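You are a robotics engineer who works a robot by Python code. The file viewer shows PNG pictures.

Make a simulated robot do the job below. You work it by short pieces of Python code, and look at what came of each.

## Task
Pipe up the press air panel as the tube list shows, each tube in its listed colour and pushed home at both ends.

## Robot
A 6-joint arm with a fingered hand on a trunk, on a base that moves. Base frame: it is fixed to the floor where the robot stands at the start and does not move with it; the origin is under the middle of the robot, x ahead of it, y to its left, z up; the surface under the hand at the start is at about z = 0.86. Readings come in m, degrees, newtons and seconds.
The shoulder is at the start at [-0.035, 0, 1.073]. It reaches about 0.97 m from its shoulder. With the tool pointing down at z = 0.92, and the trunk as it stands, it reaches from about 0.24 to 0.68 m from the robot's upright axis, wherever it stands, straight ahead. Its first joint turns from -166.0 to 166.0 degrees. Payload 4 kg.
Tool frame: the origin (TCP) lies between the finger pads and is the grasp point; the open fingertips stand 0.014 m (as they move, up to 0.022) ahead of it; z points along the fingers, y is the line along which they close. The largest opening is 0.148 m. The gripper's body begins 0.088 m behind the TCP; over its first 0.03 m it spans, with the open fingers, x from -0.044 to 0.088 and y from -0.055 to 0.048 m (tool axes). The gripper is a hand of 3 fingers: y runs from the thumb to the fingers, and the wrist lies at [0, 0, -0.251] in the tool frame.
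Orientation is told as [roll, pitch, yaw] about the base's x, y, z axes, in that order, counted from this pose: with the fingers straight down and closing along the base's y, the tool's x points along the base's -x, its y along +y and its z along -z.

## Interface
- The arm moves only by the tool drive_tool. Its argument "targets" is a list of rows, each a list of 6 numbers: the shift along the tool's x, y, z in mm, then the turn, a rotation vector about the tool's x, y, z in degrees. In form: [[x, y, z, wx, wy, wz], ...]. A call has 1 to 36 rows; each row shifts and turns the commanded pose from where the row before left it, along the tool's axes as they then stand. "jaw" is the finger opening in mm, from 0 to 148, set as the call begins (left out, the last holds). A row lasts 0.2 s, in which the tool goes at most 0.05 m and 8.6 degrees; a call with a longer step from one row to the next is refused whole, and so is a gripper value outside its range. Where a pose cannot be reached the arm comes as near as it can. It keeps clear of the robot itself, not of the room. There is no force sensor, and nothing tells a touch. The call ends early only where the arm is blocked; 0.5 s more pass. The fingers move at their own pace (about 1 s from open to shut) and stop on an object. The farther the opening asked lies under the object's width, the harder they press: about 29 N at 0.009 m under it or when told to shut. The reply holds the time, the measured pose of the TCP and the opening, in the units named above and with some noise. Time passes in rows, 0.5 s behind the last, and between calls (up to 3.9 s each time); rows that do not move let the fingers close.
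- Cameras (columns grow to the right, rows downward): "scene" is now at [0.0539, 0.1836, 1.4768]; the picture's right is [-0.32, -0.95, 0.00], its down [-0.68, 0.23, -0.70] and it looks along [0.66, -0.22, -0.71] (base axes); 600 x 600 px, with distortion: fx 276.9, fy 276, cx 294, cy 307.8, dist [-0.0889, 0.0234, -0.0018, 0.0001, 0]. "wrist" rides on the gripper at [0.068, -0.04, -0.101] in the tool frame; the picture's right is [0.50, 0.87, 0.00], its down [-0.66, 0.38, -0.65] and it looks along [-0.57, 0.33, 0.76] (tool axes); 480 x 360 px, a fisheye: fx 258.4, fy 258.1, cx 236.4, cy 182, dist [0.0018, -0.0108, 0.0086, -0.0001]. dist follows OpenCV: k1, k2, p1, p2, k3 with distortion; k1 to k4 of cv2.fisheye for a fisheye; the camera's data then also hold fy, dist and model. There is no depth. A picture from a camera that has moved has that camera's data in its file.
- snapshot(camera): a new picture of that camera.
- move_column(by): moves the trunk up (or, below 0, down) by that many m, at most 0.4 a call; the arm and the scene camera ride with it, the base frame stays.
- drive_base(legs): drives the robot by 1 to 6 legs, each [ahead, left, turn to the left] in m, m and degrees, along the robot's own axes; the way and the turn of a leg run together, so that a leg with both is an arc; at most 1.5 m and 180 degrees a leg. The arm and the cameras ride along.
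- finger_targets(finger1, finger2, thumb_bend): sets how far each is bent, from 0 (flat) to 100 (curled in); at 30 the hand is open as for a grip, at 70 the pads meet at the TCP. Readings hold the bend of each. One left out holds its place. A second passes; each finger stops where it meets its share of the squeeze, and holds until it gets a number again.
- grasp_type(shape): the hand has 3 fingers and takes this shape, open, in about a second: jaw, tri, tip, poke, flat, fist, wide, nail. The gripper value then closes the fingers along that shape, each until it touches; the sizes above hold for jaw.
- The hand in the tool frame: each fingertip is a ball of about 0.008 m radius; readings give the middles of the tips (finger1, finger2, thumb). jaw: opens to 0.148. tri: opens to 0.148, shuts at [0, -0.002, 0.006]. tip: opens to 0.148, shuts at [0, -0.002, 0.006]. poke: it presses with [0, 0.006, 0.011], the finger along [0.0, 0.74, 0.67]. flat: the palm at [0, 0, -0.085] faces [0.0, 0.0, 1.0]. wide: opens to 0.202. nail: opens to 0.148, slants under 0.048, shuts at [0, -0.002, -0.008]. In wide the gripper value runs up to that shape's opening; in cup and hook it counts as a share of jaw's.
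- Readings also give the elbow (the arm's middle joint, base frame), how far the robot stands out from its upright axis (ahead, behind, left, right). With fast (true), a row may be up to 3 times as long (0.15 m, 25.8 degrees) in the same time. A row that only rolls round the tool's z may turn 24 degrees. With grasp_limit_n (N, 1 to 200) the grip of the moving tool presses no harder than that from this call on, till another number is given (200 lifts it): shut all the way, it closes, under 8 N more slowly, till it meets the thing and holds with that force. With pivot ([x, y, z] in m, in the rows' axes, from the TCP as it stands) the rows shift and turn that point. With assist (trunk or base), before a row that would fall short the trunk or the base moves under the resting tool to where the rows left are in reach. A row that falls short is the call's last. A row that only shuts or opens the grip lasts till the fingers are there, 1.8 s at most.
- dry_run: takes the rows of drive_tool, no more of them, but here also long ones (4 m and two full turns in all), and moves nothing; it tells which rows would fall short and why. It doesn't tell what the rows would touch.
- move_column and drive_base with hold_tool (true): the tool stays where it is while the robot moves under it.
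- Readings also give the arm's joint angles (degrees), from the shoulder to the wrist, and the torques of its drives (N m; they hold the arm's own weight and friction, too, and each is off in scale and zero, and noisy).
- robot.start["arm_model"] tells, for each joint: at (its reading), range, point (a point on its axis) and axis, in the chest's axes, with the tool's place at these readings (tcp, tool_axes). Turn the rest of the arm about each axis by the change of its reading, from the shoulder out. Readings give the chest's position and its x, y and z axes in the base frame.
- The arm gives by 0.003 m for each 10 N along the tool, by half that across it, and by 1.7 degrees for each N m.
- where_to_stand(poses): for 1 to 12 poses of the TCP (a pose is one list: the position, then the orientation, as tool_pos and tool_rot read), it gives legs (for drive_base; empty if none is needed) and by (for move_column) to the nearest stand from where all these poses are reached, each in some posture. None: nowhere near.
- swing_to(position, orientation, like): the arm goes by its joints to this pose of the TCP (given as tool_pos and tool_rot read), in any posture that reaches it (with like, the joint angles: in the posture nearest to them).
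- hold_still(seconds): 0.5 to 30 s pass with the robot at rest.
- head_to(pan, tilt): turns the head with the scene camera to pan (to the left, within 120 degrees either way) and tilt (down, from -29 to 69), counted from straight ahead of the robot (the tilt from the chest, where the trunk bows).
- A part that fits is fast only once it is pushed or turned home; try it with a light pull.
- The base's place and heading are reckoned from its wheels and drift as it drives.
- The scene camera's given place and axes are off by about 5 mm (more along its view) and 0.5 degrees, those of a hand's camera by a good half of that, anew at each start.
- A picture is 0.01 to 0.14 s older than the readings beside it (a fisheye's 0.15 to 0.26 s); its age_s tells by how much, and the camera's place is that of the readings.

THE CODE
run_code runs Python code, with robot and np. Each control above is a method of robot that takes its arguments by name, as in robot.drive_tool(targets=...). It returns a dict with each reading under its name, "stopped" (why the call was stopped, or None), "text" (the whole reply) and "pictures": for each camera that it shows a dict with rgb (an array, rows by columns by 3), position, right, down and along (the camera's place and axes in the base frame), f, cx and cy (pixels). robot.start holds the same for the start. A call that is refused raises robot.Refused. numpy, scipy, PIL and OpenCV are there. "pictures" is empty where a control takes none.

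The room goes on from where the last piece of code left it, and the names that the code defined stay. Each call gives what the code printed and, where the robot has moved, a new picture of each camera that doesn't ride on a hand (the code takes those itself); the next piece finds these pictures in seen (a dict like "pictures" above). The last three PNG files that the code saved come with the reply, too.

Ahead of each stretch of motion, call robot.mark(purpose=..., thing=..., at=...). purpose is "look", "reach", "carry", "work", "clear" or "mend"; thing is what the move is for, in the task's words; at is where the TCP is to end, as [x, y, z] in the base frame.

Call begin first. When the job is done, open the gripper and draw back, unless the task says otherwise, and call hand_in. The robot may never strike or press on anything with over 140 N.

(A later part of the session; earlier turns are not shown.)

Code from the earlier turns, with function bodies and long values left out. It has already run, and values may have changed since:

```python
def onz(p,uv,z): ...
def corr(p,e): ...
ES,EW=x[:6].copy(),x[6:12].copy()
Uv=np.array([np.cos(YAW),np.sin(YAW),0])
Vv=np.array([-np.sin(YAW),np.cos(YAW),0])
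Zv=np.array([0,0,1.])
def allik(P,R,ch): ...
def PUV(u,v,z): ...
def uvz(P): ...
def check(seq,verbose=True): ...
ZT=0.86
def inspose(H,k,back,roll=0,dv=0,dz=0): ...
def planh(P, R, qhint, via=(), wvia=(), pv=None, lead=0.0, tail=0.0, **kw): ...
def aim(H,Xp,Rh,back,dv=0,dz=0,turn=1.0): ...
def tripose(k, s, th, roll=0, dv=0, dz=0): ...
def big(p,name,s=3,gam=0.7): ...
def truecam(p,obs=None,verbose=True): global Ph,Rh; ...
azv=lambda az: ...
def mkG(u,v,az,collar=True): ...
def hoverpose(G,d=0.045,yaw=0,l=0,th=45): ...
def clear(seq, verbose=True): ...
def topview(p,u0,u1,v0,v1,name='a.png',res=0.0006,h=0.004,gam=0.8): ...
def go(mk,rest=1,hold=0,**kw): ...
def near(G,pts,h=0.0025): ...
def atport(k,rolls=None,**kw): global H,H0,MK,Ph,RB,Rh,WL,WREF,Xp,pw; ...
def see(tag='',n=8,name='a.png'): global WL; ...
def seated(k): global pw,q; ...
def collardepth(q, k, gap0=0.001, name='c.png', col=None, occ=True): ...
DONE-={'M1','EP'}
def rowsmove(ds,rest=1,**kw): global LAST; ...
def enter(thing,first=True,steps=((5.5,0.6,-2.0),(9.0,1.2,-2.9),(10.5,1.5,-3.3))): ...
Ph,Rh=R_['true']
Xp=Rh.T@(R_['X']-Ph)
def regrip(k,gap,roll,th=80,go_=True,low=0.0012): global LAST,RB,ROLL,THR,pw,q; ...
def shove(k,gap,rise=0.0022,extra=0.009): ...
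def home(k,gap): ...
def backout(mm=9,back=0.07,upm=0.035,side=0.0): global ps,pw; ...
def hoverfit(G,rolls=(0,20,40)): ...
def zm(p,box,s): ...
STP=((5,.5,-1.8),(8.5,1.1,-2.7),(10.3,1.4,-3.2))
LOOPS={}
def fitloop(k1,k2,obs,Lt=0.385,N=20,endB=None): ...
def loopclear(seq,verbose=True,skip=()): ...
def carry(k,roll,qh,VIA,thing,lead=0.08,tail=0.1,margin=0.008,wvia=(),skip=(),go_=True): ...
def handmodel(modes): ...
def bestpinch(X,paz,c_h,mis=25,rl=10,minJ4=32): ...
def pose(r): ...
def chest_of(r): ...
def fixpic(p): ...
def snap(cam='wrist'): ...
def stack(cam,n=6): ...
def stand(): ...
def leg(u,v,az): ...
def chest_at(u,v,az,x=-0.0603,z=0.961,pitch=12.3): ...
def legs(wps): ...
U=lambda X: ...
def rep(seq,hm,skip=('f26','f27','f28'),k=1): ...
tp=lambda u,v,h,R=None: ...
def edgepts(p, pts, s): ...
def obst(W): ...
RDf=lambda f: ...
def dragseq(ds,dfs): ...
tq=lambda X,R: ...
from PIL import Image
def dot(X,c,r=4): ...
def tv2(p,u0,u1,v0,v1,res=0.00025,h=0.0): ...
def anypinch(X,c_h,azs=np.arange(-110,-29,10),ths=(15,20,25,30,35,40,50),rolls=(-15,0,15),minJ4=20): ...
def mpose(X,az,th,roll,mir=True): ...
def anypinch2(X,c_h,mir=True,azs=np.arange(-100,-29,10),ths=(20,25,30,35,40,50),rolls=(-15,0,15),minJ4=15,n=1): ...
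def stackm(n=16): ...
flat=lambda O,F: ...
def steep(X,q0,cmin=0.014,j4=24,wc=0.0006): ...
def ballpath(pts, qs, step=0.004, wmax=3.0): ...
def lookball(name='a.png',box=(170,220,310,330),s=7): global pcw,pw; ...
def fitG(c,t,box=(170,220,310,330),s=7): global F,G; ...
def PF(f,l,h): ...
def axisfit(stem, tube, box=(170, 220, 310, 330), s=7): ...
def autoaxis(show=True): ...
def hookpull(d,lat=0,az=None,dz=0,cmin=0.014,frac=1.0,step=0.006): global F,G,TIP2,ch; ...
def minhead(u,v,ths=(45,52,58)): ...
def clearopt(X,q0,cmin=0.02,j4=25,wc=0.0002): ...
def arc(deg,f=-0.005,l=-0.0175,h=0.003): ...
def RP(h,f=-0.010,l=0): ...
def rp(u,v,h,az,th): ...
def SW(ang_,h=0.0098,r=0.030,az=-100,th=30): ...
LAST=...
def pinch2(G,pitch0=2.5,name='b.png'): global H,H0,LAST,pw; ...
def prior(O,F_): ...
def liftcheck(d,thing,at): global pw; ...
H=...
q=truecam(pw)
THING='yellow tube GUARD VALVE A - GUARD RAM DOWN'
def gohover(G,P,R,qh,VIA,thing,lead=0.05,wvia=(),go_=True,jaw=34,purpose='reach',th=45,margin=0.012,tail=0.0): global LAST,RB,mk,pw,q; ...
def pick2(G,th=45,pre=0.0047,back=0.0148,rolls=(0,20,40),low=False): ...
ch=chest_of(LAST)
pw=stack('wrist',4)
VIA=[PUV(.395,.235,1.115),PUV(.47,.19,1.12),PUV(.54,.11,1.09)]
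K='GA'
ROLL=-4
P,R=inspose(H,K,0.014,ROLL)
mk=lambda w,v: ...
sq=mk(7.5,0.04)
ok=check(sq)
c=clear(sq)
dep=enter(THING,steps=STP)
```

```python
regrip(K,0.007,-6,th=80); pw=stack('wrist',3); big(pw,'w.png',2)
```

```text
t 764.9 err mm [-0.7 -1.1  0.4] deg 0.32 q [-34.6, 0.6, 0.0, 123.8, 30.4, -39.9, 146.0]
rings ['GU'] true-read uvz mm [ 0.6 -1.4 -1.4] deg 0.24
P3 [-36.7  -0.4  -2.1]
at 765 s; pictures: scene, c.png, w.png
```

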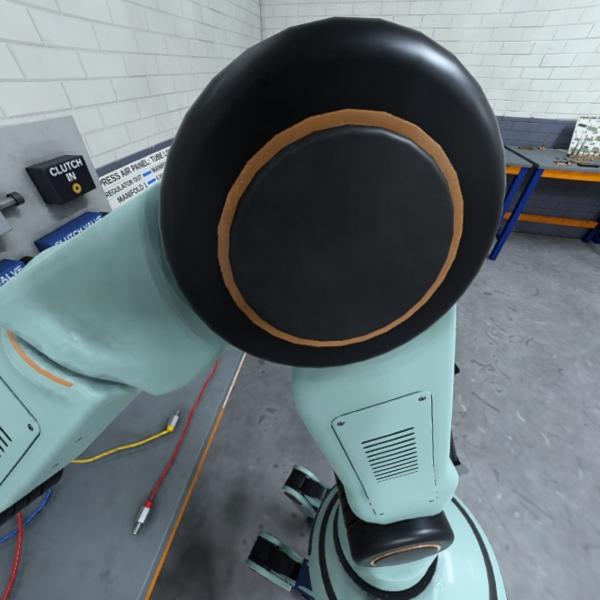

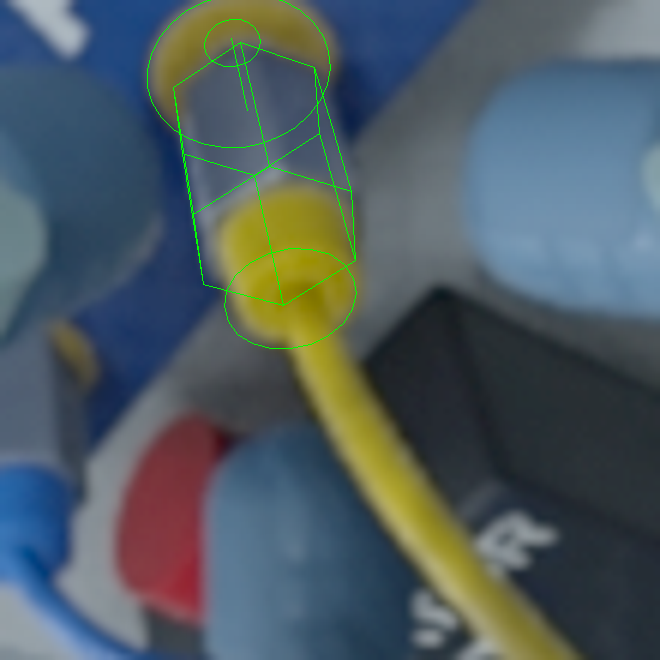

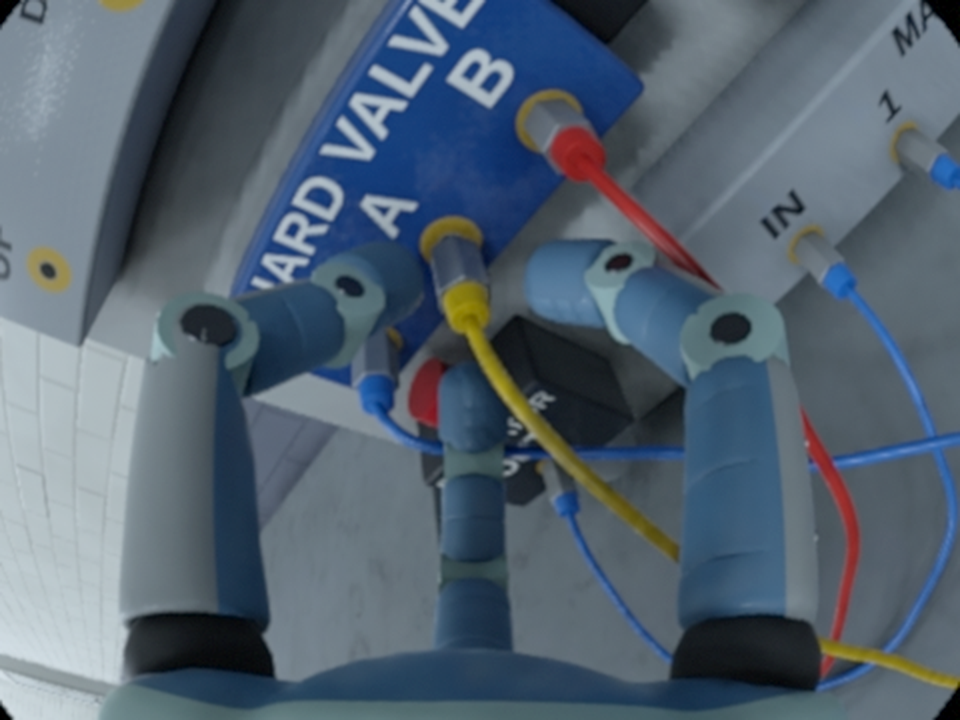

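```python
f=home(K,0.0068); print(f); g=collardepth(q,K,name='a.png'); big(pw,'w.png',2)
```

```text
trim [0.1 0.2 0.9]
767.4 jaw [70.0, 71.0, 71.0] [[0.0075, 0.0031, 0.0052], [-0.0055, 0.0026, 0.0046], [0.0, -0.004, 0.0027]] 0.0023
F [ 7.  -0.1 -1.2] P3 [-39.    0.1  -0.4] tips u [-40.4 -40.9 -41.6]
CHECK GRIP
[ 7.  -0.1 -1.2]
GA gap mm 6.1 off [-0.4 -0.4] rms 5.8
at 767 s; pictures: scene, b.png, a.png, w.png
```

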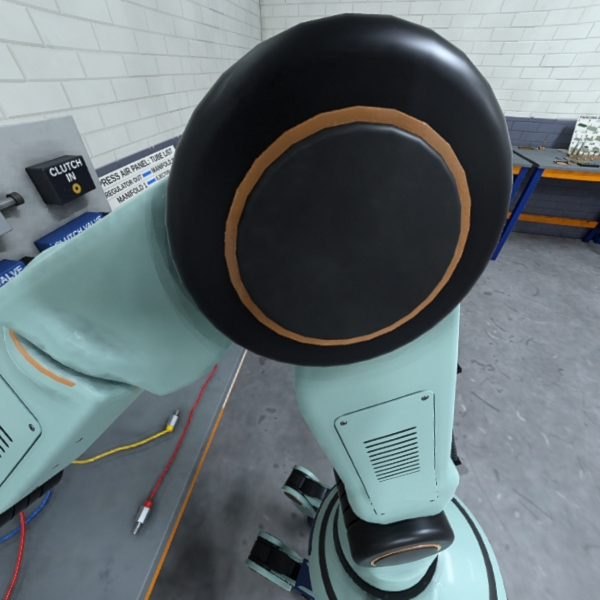

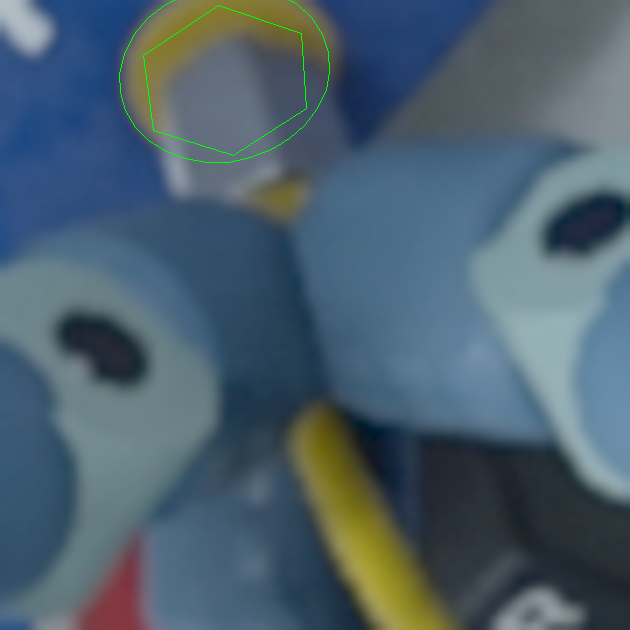

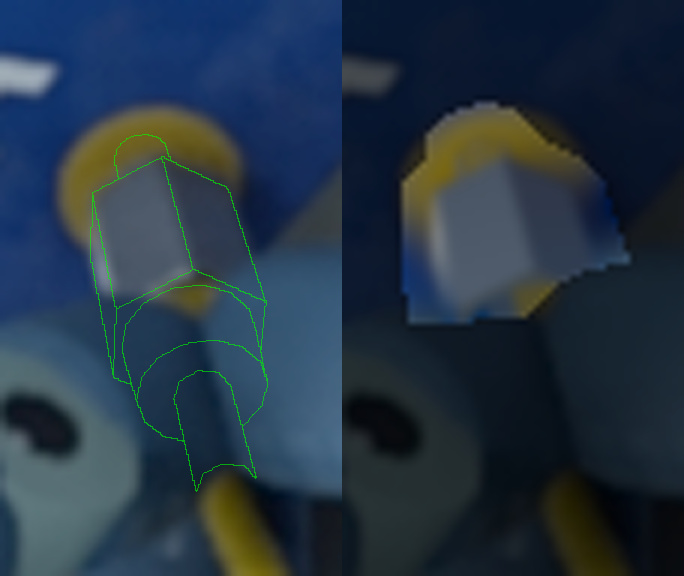

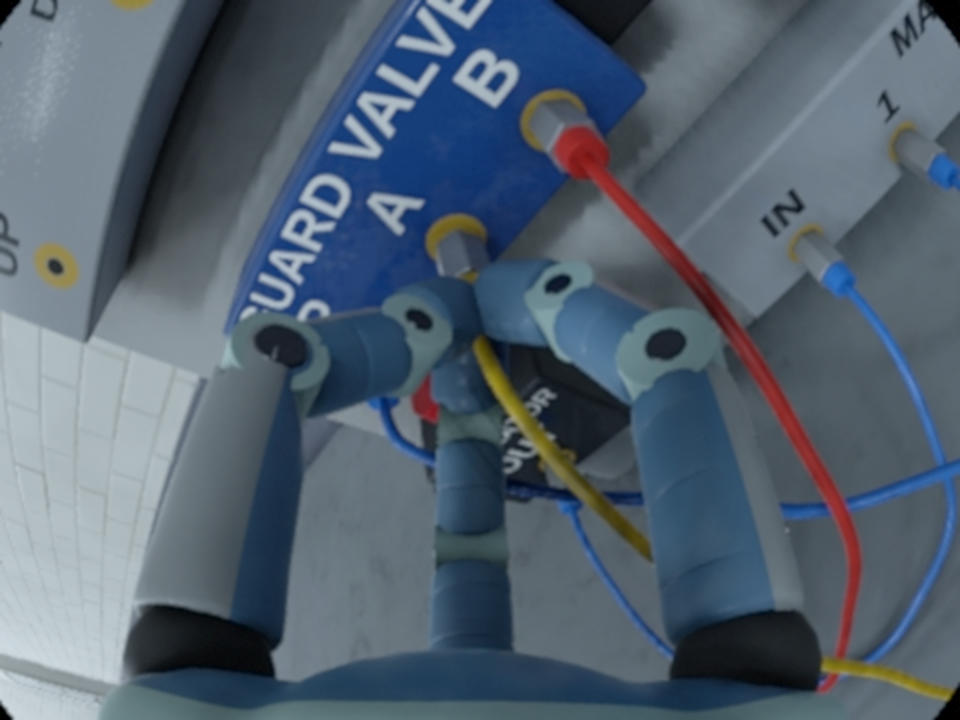

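```python
f=shove(K,0.0061,rise=0.0016,extra=0.007); print(f); g=collardepth(q,K,name='a.png')
```

```text
768.6 jaw [70.0, 71.0, 71.0] [[0.0075, 0.0031, 0.0052], [-0.0055, 0.0026, 0.0046], [0.0, -0.004, 0.0027]] 0.0022
F [22.  -0.3 -1.1] P3 [-33.5   0.5   0.8] tips u [-34.8 -35.3 -36. ]
[22.  -0.3 -1.1]
GA gap mm 0.8 off [-0.2 -0. ] rms 5.6
at 769 s; pictures: scene, c.png, a.png
```

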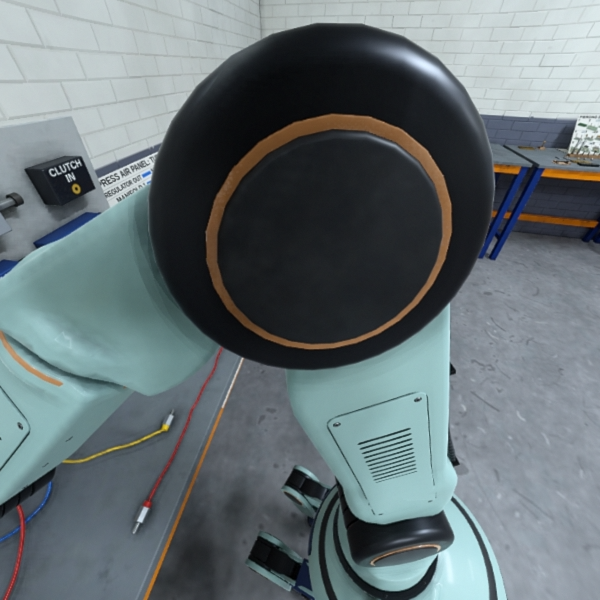

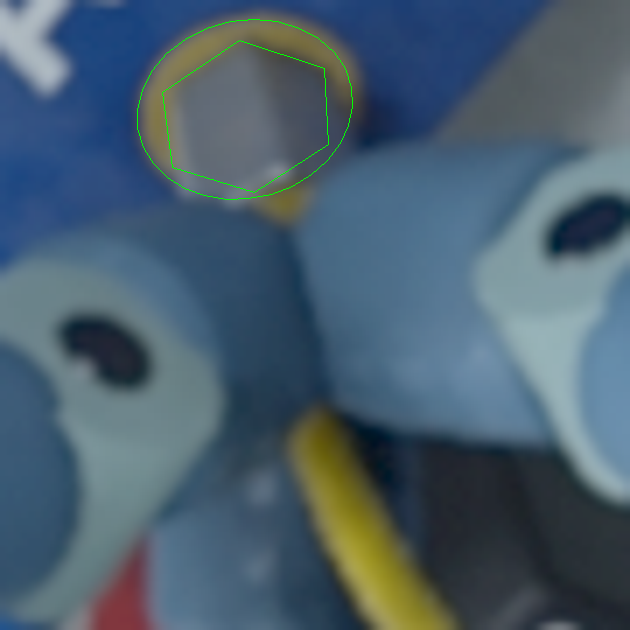

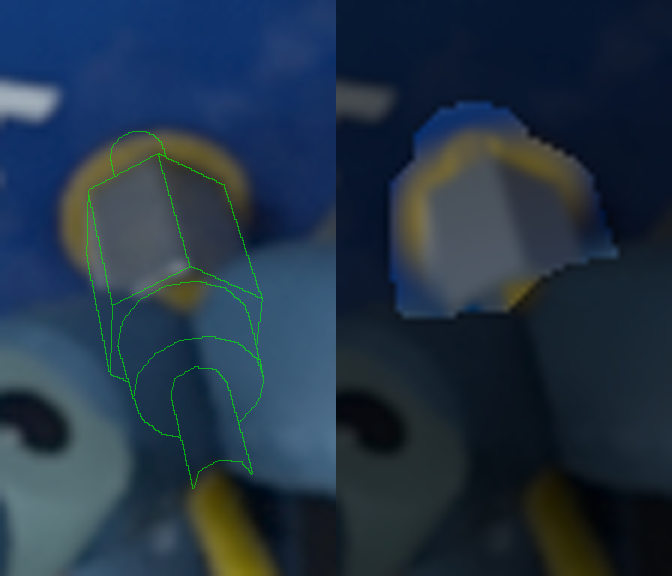

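```python
rowsmove([Uv*0.0022],rest=2); f=seated(K); g=collardepth(q,K,name='a.png')
```

```text
769.3 jaw [70.0, 71.0, 71.0] [[0.0075, 0.0031, 0.0052], [-0.0055, 0.0026, 0.0046], [0.0, -0.004, 0.0027]] 0.0022
F [28.7 -1.  -1.5] P3 [-33.4   0.5   0.9] tips u [-34.8 -35.3 -35.9]
GA gap mm 0.8 off [-0.2 -0.1] rms 5.7
at 769 s; pictures: scene, c.png, a.png
```

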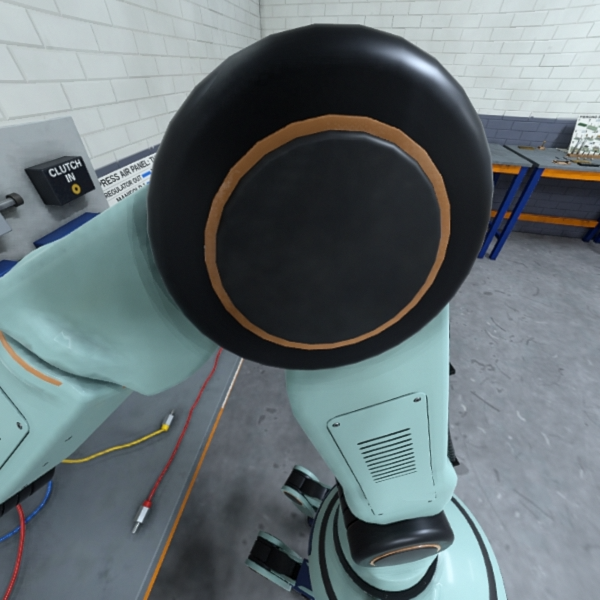

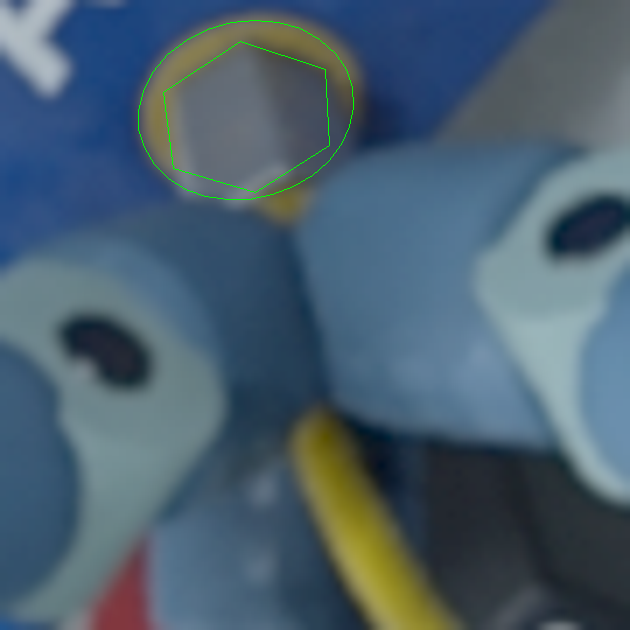

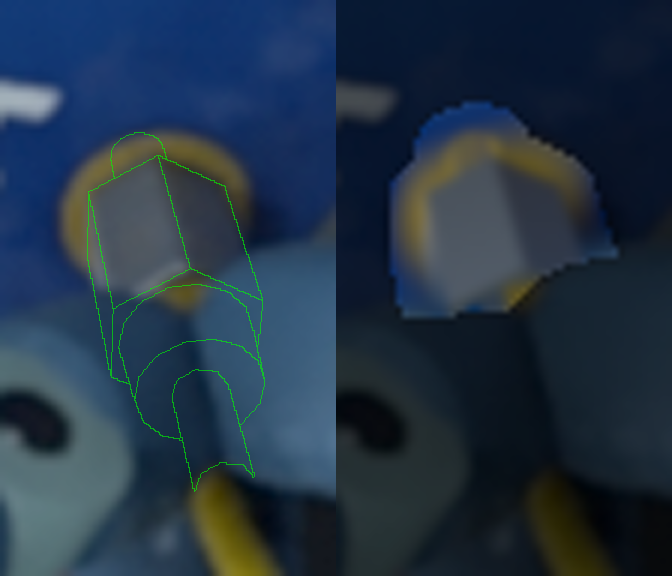

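```python
DONE.add('GA')
robot.mark(purpose='clear',thing=THING,at=(pose(LAST)[0]-Uv*0.085+Zv*0.05).round(3).tolist())
backout(9,back=.07,upm=.05)
ps=stack('scene',8); topview(ps,.24,.60,-.3,.25,res=0.0006); Image.fromarray(zm(ps,(130,385,210,455),12)).save('b.png')
```

```text
unloaded F [ 5.3 -2.  -0.7]
t 772.1 err mm [ 2.8 -0.  -1.7] deg 0.0 q [-40.9, -12.0, 0.0, 129.6, 44.2, -37.7, 132.4]
at 773 s; pictures: scene, w.png, a.png, b.png
```

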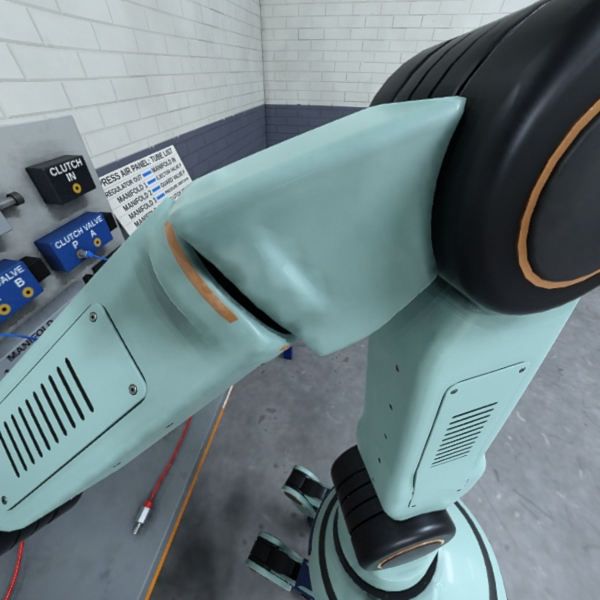

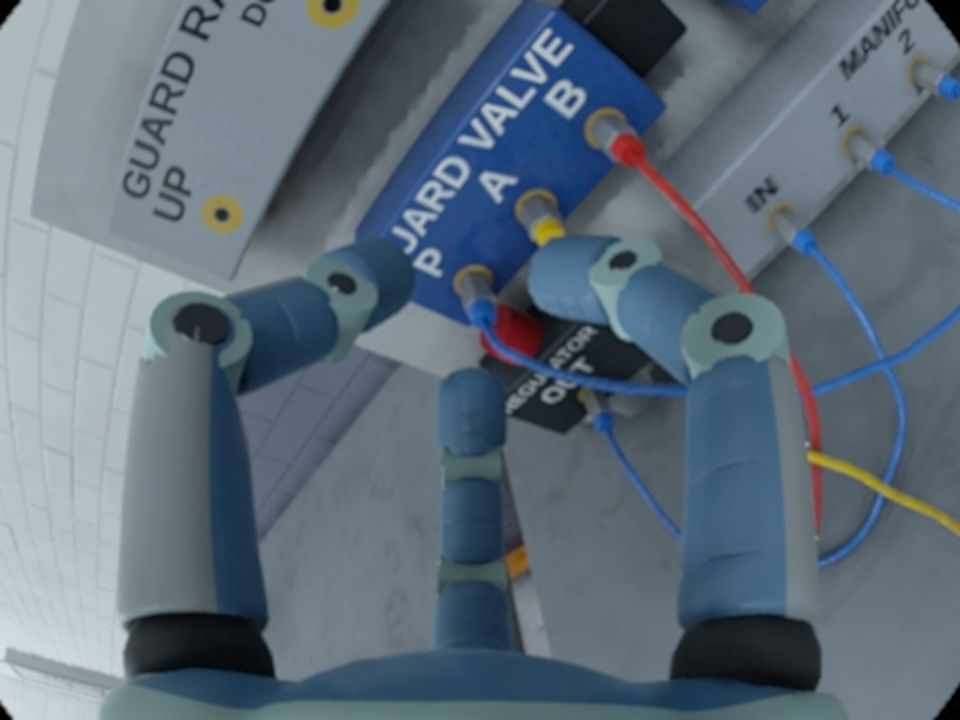

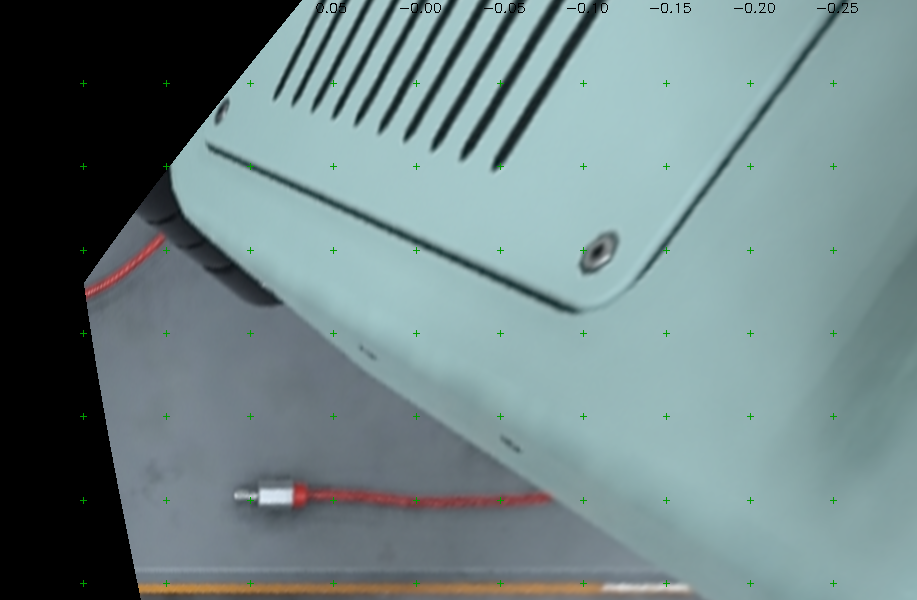

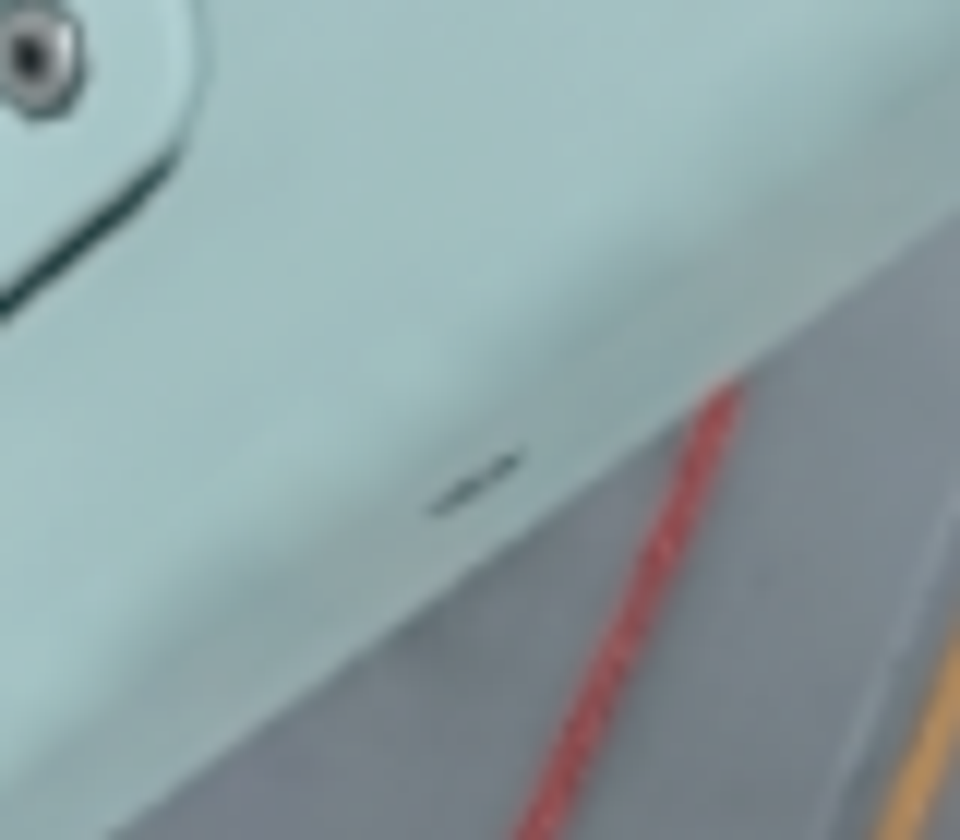

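```python
pc=corr(ps,ES); A=onz(pc,[(165,428),(174,410)],ZT+0.007); print(U(A),U(onz(pc,[(145,440),(120,449),(90,459)],ZT+0.01)))
a=A[1]-A[0]; az=np.degrees(np.arctan2(a@Vv,a@Uv)); print(az)
G=mkG(*uvz(A[0])[:2],az); G['O']=G['O']-G['a']*0.003; ch=chest_of(LAST)
for th in (45,40): print(allik(*hoverpose(G,0.05,th=th),ch),allik(*hoverpose(G,0,th=th),ch))
```

```text
[[0.3367, -0.0478], [0.3376, -0.0848]] [[0.3595, -0.0181], [0.3946, 0.0067], [0.436, 0.0343]]
-88.64710898797154
[array([-41.,   4., 123., -51.,  75., -39.]), array([-41.,   4., 123., 129., -75., 141.])] [array([-35.,   6., 126., -55.,  68., -37.]), array([-35.,   6., 126., 125., -68., 143.])]
[array([-38.,   1., 123., -48.,  72., -44.]), array([-38.,   1., 123., 132., -72., 136.])] [array([-32.,   4., 126., -52.,  64., -42.]), array([-32.,   4., 126., 128., -64., 138.])]
at 773 s; pictures: none, as the robot has not moved
```

```python
q=truecam(pw)
Xy=fitloop('GA','tail',[(pc,np.array([(0,463),(65,461),(90,459),(120,449),(145,440),(163,429)],float)),(q,np.array([(808,455),(860,478),(900,500),(955,527)])/2)],Lt=.378,endB=A[0]+Vv*0.003); print(np.array([uvz(x) for x in Xy[::2]]).round(3))
Xr=fitloop('GB','tail',[(pc,np.array([(0,455),(14,485),(22,520),(20,555),(8,598)],float)),(q,np.array([(640,160),(690,210),(745,290),(797,365),(815,430),(820,530)])/2)],Lt=.378,endB=PUV(.37,.24,.868)); print(np.array([uvz(x) for x in Xr[::2]]).round(3))
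P,R=hoverpose(G,0.055,th=38); qh=allik(P,R,ch)[1]; print(qh); loopclear([hoverpose(G,0,th=38)])
VIA=[PUV(.45,.06,1.11),PUV(.365,.0,1.02)]
gohover(G,P,R,qh,VIA,THING,go_=False,th=38)
```

```text
rings ['GU'] true-read uvz mm [ 0.8 -1.2 -1. ] deg 0.32
[[ 0.59   0.103  1.062]
 [ 0.559  0.099  1.041]
 [ 0.535  0.095  1.011]
 [ 0.514  0.09   0.98 ]
 [ 0.495  0.08   0.949]
 [ 0.473  0.065  0.921]
 [ 0.445  0.047  0.902]
 [ 0.411  0.034  0.895]
 [ 0.38   0.012  0.892]
 [ 0.354 -0.014  0.883]
 [ 0.337 -0.045  0.868]]
[[0.59  0.055 1.062]
 [0.556 0.055 1.045]
 [0.527 0.06  1.021]
 [0.498 0.067 0.997]
 [0.471 0.085 0.977]
 [0.442 0.104 0.96 ]
 [0.417 0.128 0.946]
 [0.396 0.157 0.933]
 [0.382 0.19  0.919]
 [0.365 0.213 0.894]
 [0.37  0.24  0.868]]
[-37.  -0. 122. 134. -71. 134.]
loop GA-tail 11 mm (0, 'thumb', [0.351, -0.019, 0.881])
rows 17 ok True ikerr 0.0 qend [-37.  -0. 122. 134. -71. 134.] min [-50. -27. 122.  44. -71. 132.] max [-37.  -0. 140. 134. -38. 134.] step [2. 4. 3. 7. 3. 0.] zmin 0.9064 umax 0.5184
panel clearance mm 118.6 (0, 't2')
loop GA-tail 23 mm (16, 'f2', [0.358, -0.009, 0.885])
loops 0.023
[0.511 0.103 1.106] az 4 el 34 roll -6
[0.474 0.077 1.11 ] az -9 el 34 roll 3
[0.437 0.051 1.107] az -24 el 29 roll 13
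[0.399 0.025 1.074] az -36 el 20 roll 19
[0.371 0.005 1.032] az -47 el 11 roll 19
[ 0.356 -0.008  0.998] az -58 el 3 roll 16
[ 0.345 -0.017  0.965] az -70 el -2 roll 10
[ 0.338 -0.024  0.932] az -82 el -6 roll 3
[ 0.336 -0.027  0.916] az -89 el -7 roll 0
[ 0.336 -0.027  0.916] az -89 el -7 roll 0
at 773 s; pictures: none, as the robot has not moved
```

```python
if gohover(G,P,R,qh,VIA,THING,th=38,jaw=None): G=hoverfit(G)
```

```text
rows 17 ok True ikerr 0.0 qend [-37.  -0. 122. 134. -71. 134.] min [-50. -27. 122.  44. -71. 132.] max [-37.  -0. 140. 134. -38. 134.] step [2. 4. 3. 7. 3. 0.] zmin 0.9064 umax 0.5184
panel clearance mm 118.6 (0, 't2')
loop GA-tail 23 mm (16, 'f2', [0.358, -0.009, 0.885])
loops 0.023
t 776.4 err mm [-1.2  0.7  0.4] deg 0.49 q [-37.6, 0.2, 0.0, 121.9, 133.9, -71.4, 134.5]
rings [] true-read uvz mm [-0.4 -1.2 -0.5] deg 0.16
O uvz [ 0.3336 -0.0739  0.8687] az -86.1 init az -88.6 roll 15 rms 4.0
tips in plug frame (fwd,left,up) [[-48.5, -13.7, 46.7], [-47.5, 22.7, 47.0]] hand yaw vs plug -2.7
at 778 s; pictures: scene, w.png, a.png
```

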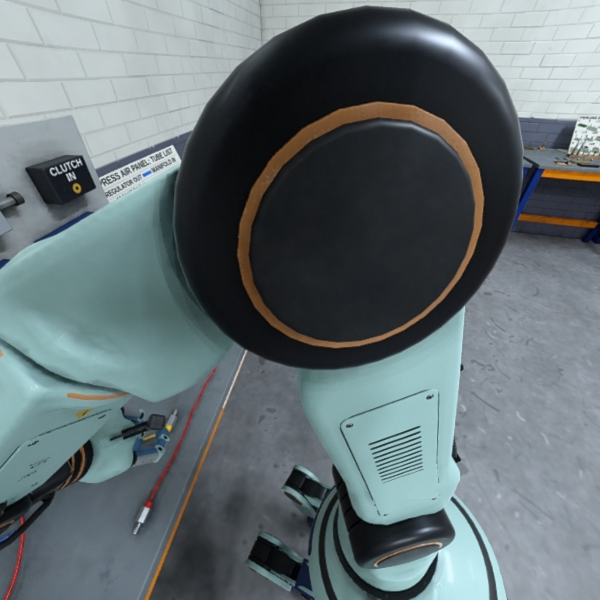

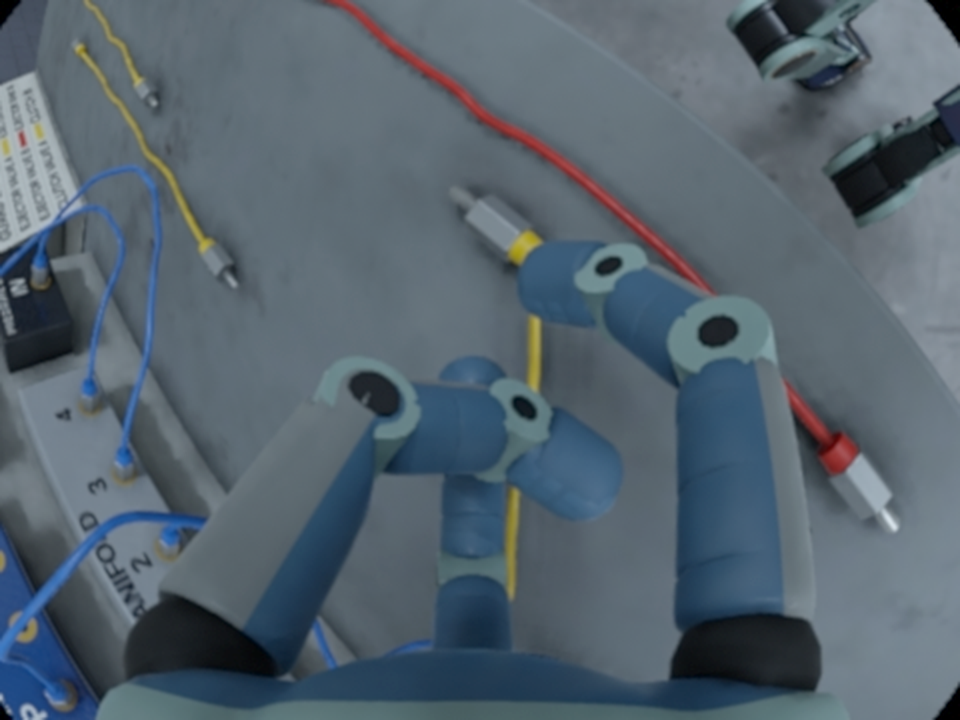

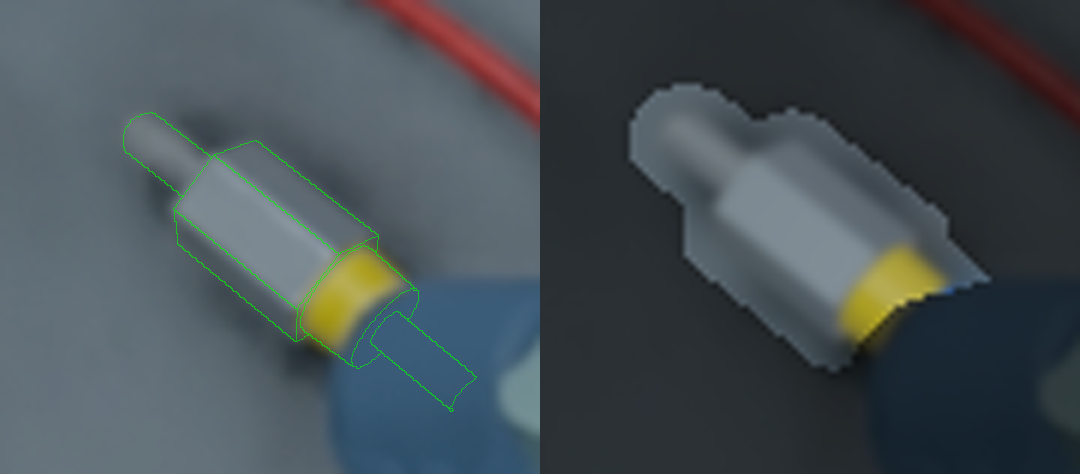

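```python
near(G,[(520,135),(590,185),(660,245),(705,288),(800,410)]); near(G,[(535,325),(533,380),(513,500),(511,590)],h=0.012)
```

```text
neighbour in plug frame (fwd,left) mm [[4.0, -31.0], [-28.0, -31.0], [-58.0, -30.0], [-78.0, -29.0], [-128.0, -21.0]]
neighbour in plug frame (fwd,left) mm [[-42.0, 18.0], [-53.0, 34.0], [-78.0, 83.0], [-107.0, 125.0]]
at 778 s; pictures: none, as the robot has not moved
```

```python
G=pick2(G,th=38,rolls=(G['roll'],G['roll']+25))
```

```text
t 780.0 err mm [ 1.8 -0.1  3.8] deg 0.3 q [-31.5, 1.9, 0.0, 127.9, 128.4, -61.0, 135.4]
bench force [ -1.3   2.3 -15.4]
rings [] true-read uvz mm [-2.3  0.7 -1.3] deg 0.2
O uvz [ 0.3324 -0.0727  0.8688] az -87.0 init az -85.6 roll 16 rms 5.9
tips in plug frame (fwd,left,up) [[-14.4, -16.2, -0.1], [-15.0, 18.4, 0.2]] hand yaw vs plug 0.8
NOT CLOSED
at 780 s; pictures: scene, a.png
```

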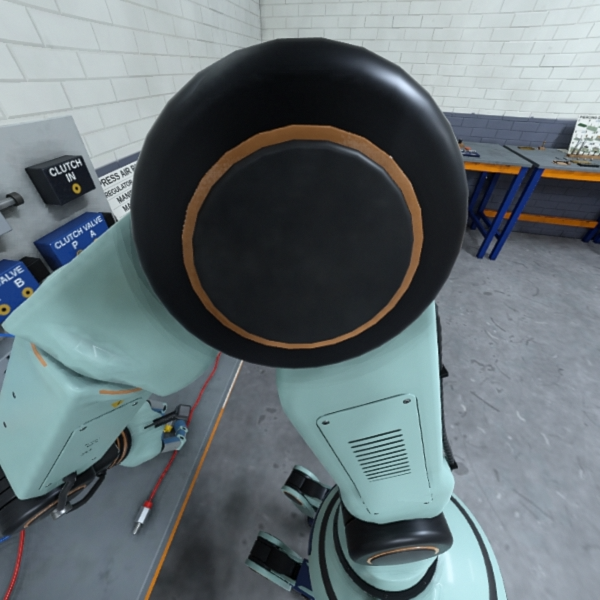

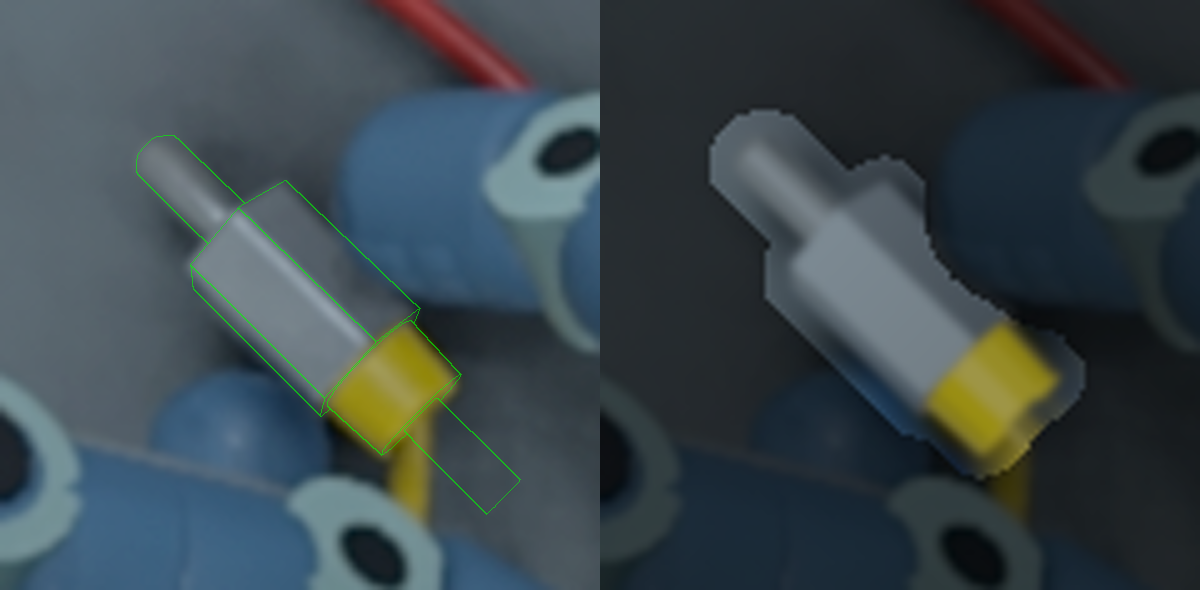

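```python
pinch2(G,pitch0=8.5)
ok=liftcheck(Zv*0.035+azv(60)*0.012,THING,inspose(H,'GD',0.014,-10)[0])
if ok:
    VIA=[PUV(.36,-.04,1.0),PUV(.43,.01,1.14),PUV(.52,.06,1.20)]
    carry('GD',-8,[-33,5,68,154,-64,18],VIA,THING,go_=False,lead=0.05,tail=0.1,skip=('GA-tail',))
```

```text
780.8 fingers [67.0, 67.0, 100.0] [[0.0135, 0.0043, 0.0064], [-0.0143, 0.0035, 0.0073], [0.0, 0.0276, -0.0384]] 0.0376
782.0 fingers [68.0, 68.0, 100.0] [[0.0132, 0.0016, 0.005], [-0.0143, 0.0023, 0.0057], [0.0004, 0.0284, -0.0404]] 0.0392
pitch before 8.9 F [-0.6 -0.1  0.3]
pinch in plug frame mm [-13.8   0.2   0.5] yaw,pitch [-0.4  8.9] roll 15 tip(G) [31.5  0.2  8.6] rms 5.84
tips [[0.0132, 0.0016, 0.005], [-0.0143, 0.0023, 0.0057]] dist 27.5
[array([ -34.,    5.,   69.,  -24.,   64., -164.]), array([-34.,   5.,  69., 156., -64.,  16.])]
[ 0.341 -0.049  0.909] az -86 el -8 roll 1
[ 0.351 -0.045  0.964] az -78 el -11 roll 4
[ 0.368 -0.035  1.025] az -64 el -13 roll 4
[ 0.392 -0.017  1.082] az -50 el -13 roll 6
[0.422 0.005 1.13 ] az -36 el -12 roll 5
[0.458 0.028 1.168] az -23 el -10 roll 2
[0.502 0.053 1.197] az -10 el -8 roll -2
[0.547 0.068 1.194] az 0 el -8 roll -8
[0.575 0.072 1.178] az -1 el -9 roll -8
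[0.575 0.072 1.178] az -1 el -9 roll -8
rows 17 ok True ikerr 0.0 qend [-34.   5.  69. 156. -64.  16.] min [-36. -18.  69. 131. -66.  16.] max [-33.   5. 125. 156. -64. 132.] step [ 1.  4.  5.  2.  0. 10.] zmin 0.8995 umax 0.5863
panel clearance mm 34.7 (16, 'f21')
loops 0.051
at 783 s; pictures: scene, b.png
```

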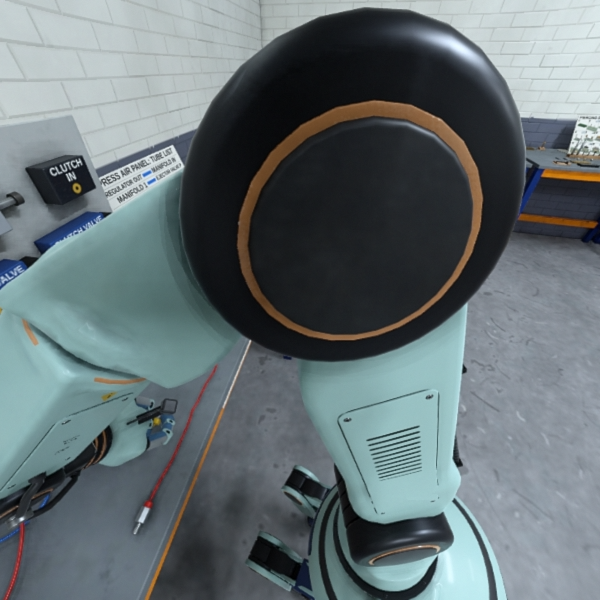

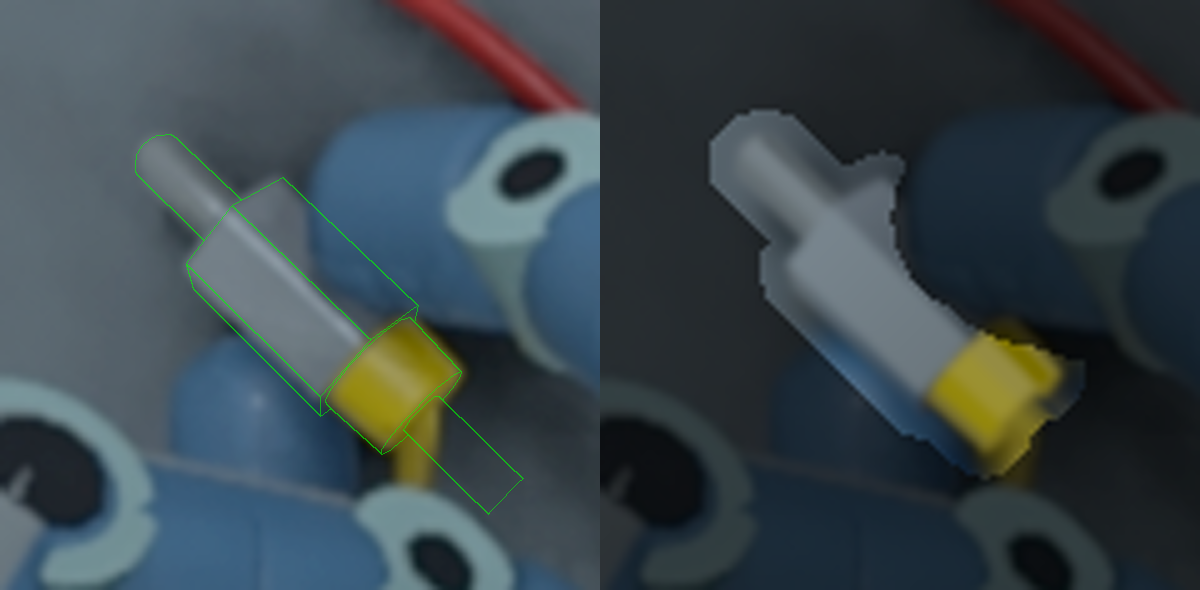

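```python
def carry2(k,roll,qh,VIA,lead=0.05,tail=0.1,wvia=(),skip=(),margin=0.005,**kw):
    global K,ROLL,mk
    K=k; ROLL=roll; P,R=inspose(H,K,0.014,ROLL)
    mk=lambda w,v: planh(P,R,np.array(qh,float),via=VIA,lead=lead,tail=tail,wvia=wvia,w=w,v=v*0.85)
    sq=mk(7.5,0.04); ok=check(sq); c=clear(sq); m=loopclear(sq,skip=skip)
    if not(ok and c>0.01 and m>margin): print('NOT RUN'); return
    go(mk,rest=2); ft=np.array(LAST['fingertips'])
    if np.linalg.norm(ft[0]-ft[1])<0.022: print('LOST THE PLUG'); return
    return atport(K,**kw)
e=carry2('GD',-10,[-35,5,68,154,-65,18],VIA,skip=('GA-tail',),pitch0=9,sp=2.5)
```

```text
rows 17 ok True ikerr 0.0 qend [-35.   5.  69. 153. -64.  17.] min [-37. -18.  69. 131. -66.  17.] max [-34.   5. 125. 153. -64. 132.] step [ 1.  4.  5.  2.  0. 10.] zmin 0.8995 umax 0.5863
panel clearance mm 34.7 (16, 'f21')
t 787.0 err mm [ 1.2  2.  -1.3] deg 0.47 q [-35.2, 5.0, 0.0, 68.9, 153.4, -64.0, 16.5]
787.0 fingers [68.0, 68.0, 100.0] [[0.012, 0.0024, 0.005], [-0.0143, 0.0023, 0.0057], [0.0004, 0.0284, -0.0404]] 0.0392
pinch in plug frame mm [-14.6   0.2   1.5] yaw,pitch [-0.3 11.7] roll 8 tip(G) [32.   0.8  8.8] rms 6.65
  GD [ 1.6 -2.7] q 0.042 r 9.79 True
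rings ['GD'] cam shift uvz mm [ 1.2 -0.6  0.3] res px [-0.01 -0.02]
tip-port uvz mm [-12.9  -0.3  -1.1] yaw,pitch [0.9 2.9]
patches ['GD', 'GUl', 'GDl', 't1', 't2', 't3', 't4', 't5']
at 787 s; pictures: scene, b.png, w.png
```

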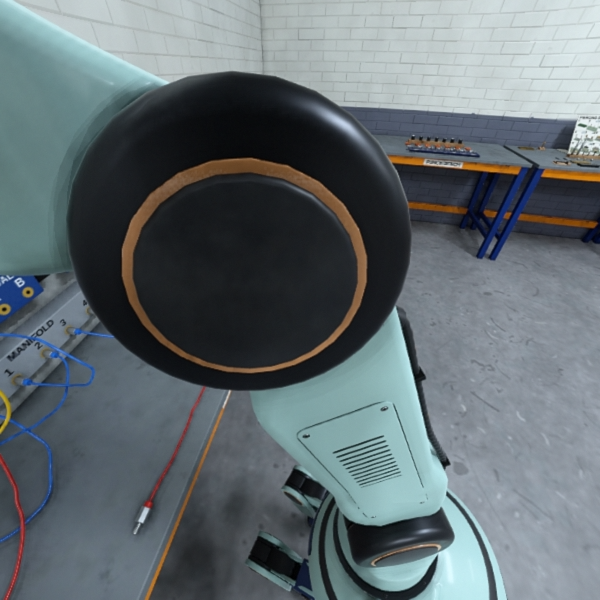

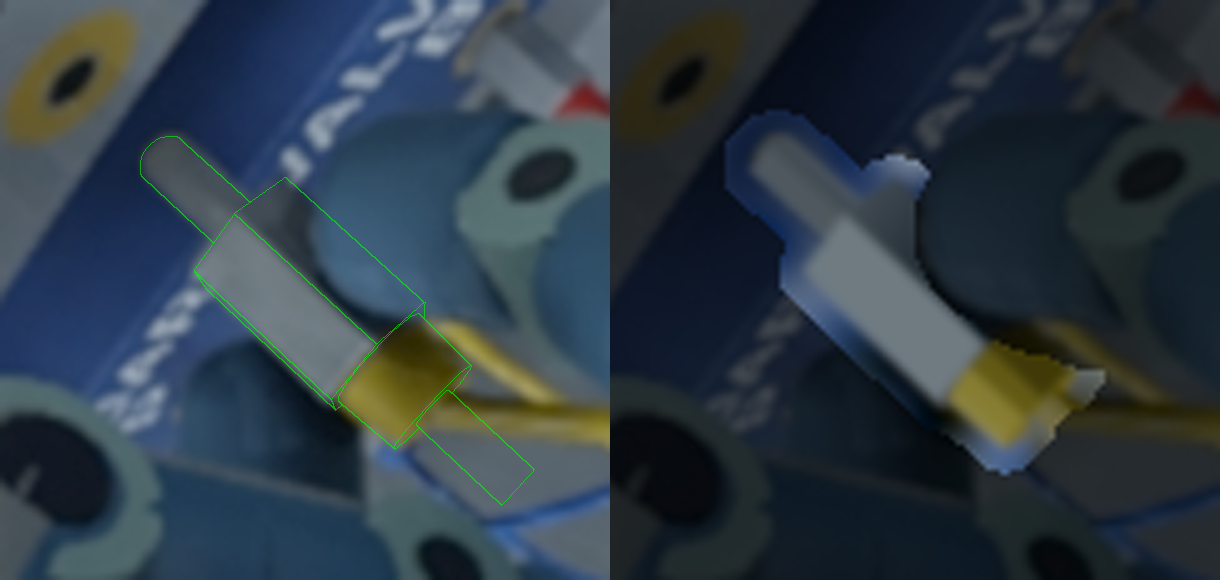

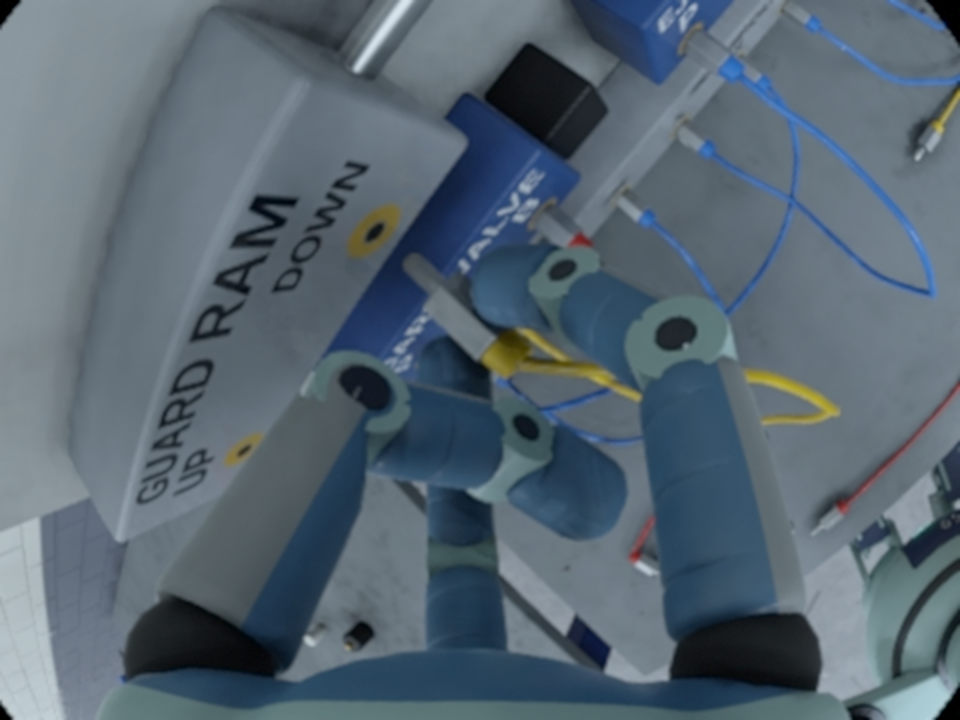

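```python
print(clear([aim(H,Xp,Rh,-0.009)]),allik(*aim(H,Xp,Rh,-0.009),chest_of(LAST)))
dep=enter(THING,steps=STP); print(dep)
```

```text
panel clearance mm 8.5 (0, 'f21')
0.008511018219731326 [array([ -34.,   12.,   57.,  -25.,   71., -166.]), array([-34.,  12.,  57., 155., -71.,  14.])]
t 788.2 err mm [-2.3 -1.   0.4] deg 0.54 q [-34.8, 10.5, 0.0, 59.0, 155.1, -71.2, 14.2]
mouth hand [ 0.1 -0.3  0.7] collar shift fwd,side [-0.4 -0.4] cc 0.97 depth -0.3 F [1.6 0.1 0.7]
t 789.2 err mm [-2.2 -1.2  0.4] deg 0.1 q [-34.7, 11.4, 0.0, 57.5, 155.2, -71.8, 13.9]
5 hand [2.8 0.2 2. ] collar shift fwd,side [-3.2 -1.8] cc 0.949 depth -0.4 F [ 5.8  0.4 -0.6]
HALT
-0.40641390589621773
at 789 s; pictures: scene, a.png
```

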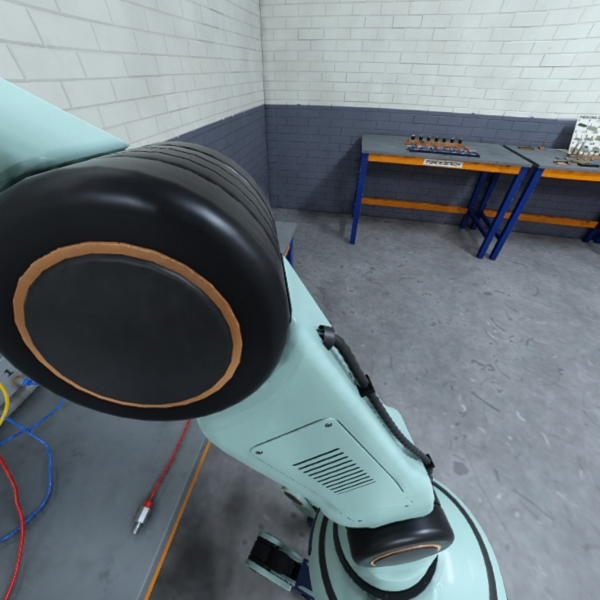

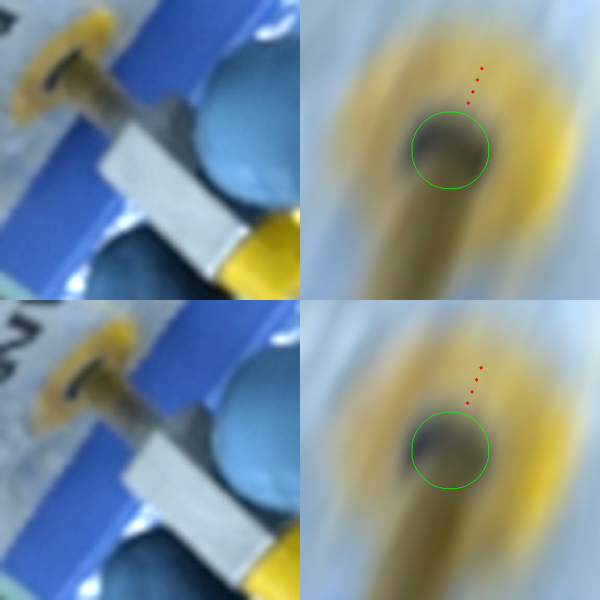

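```python
rowsmove([-Uv*0.0035,Zv*0.0011+Vv*0.0001],rest=1); see('again')
```

```text
again hand [2.2 0.3 2. ] collar shift fwd,side [-2.6 -1.3] cc 0.968 depth -0.4 F [1.3 0.3 0.7]
at 790 s; pictures: scene, a.png
```

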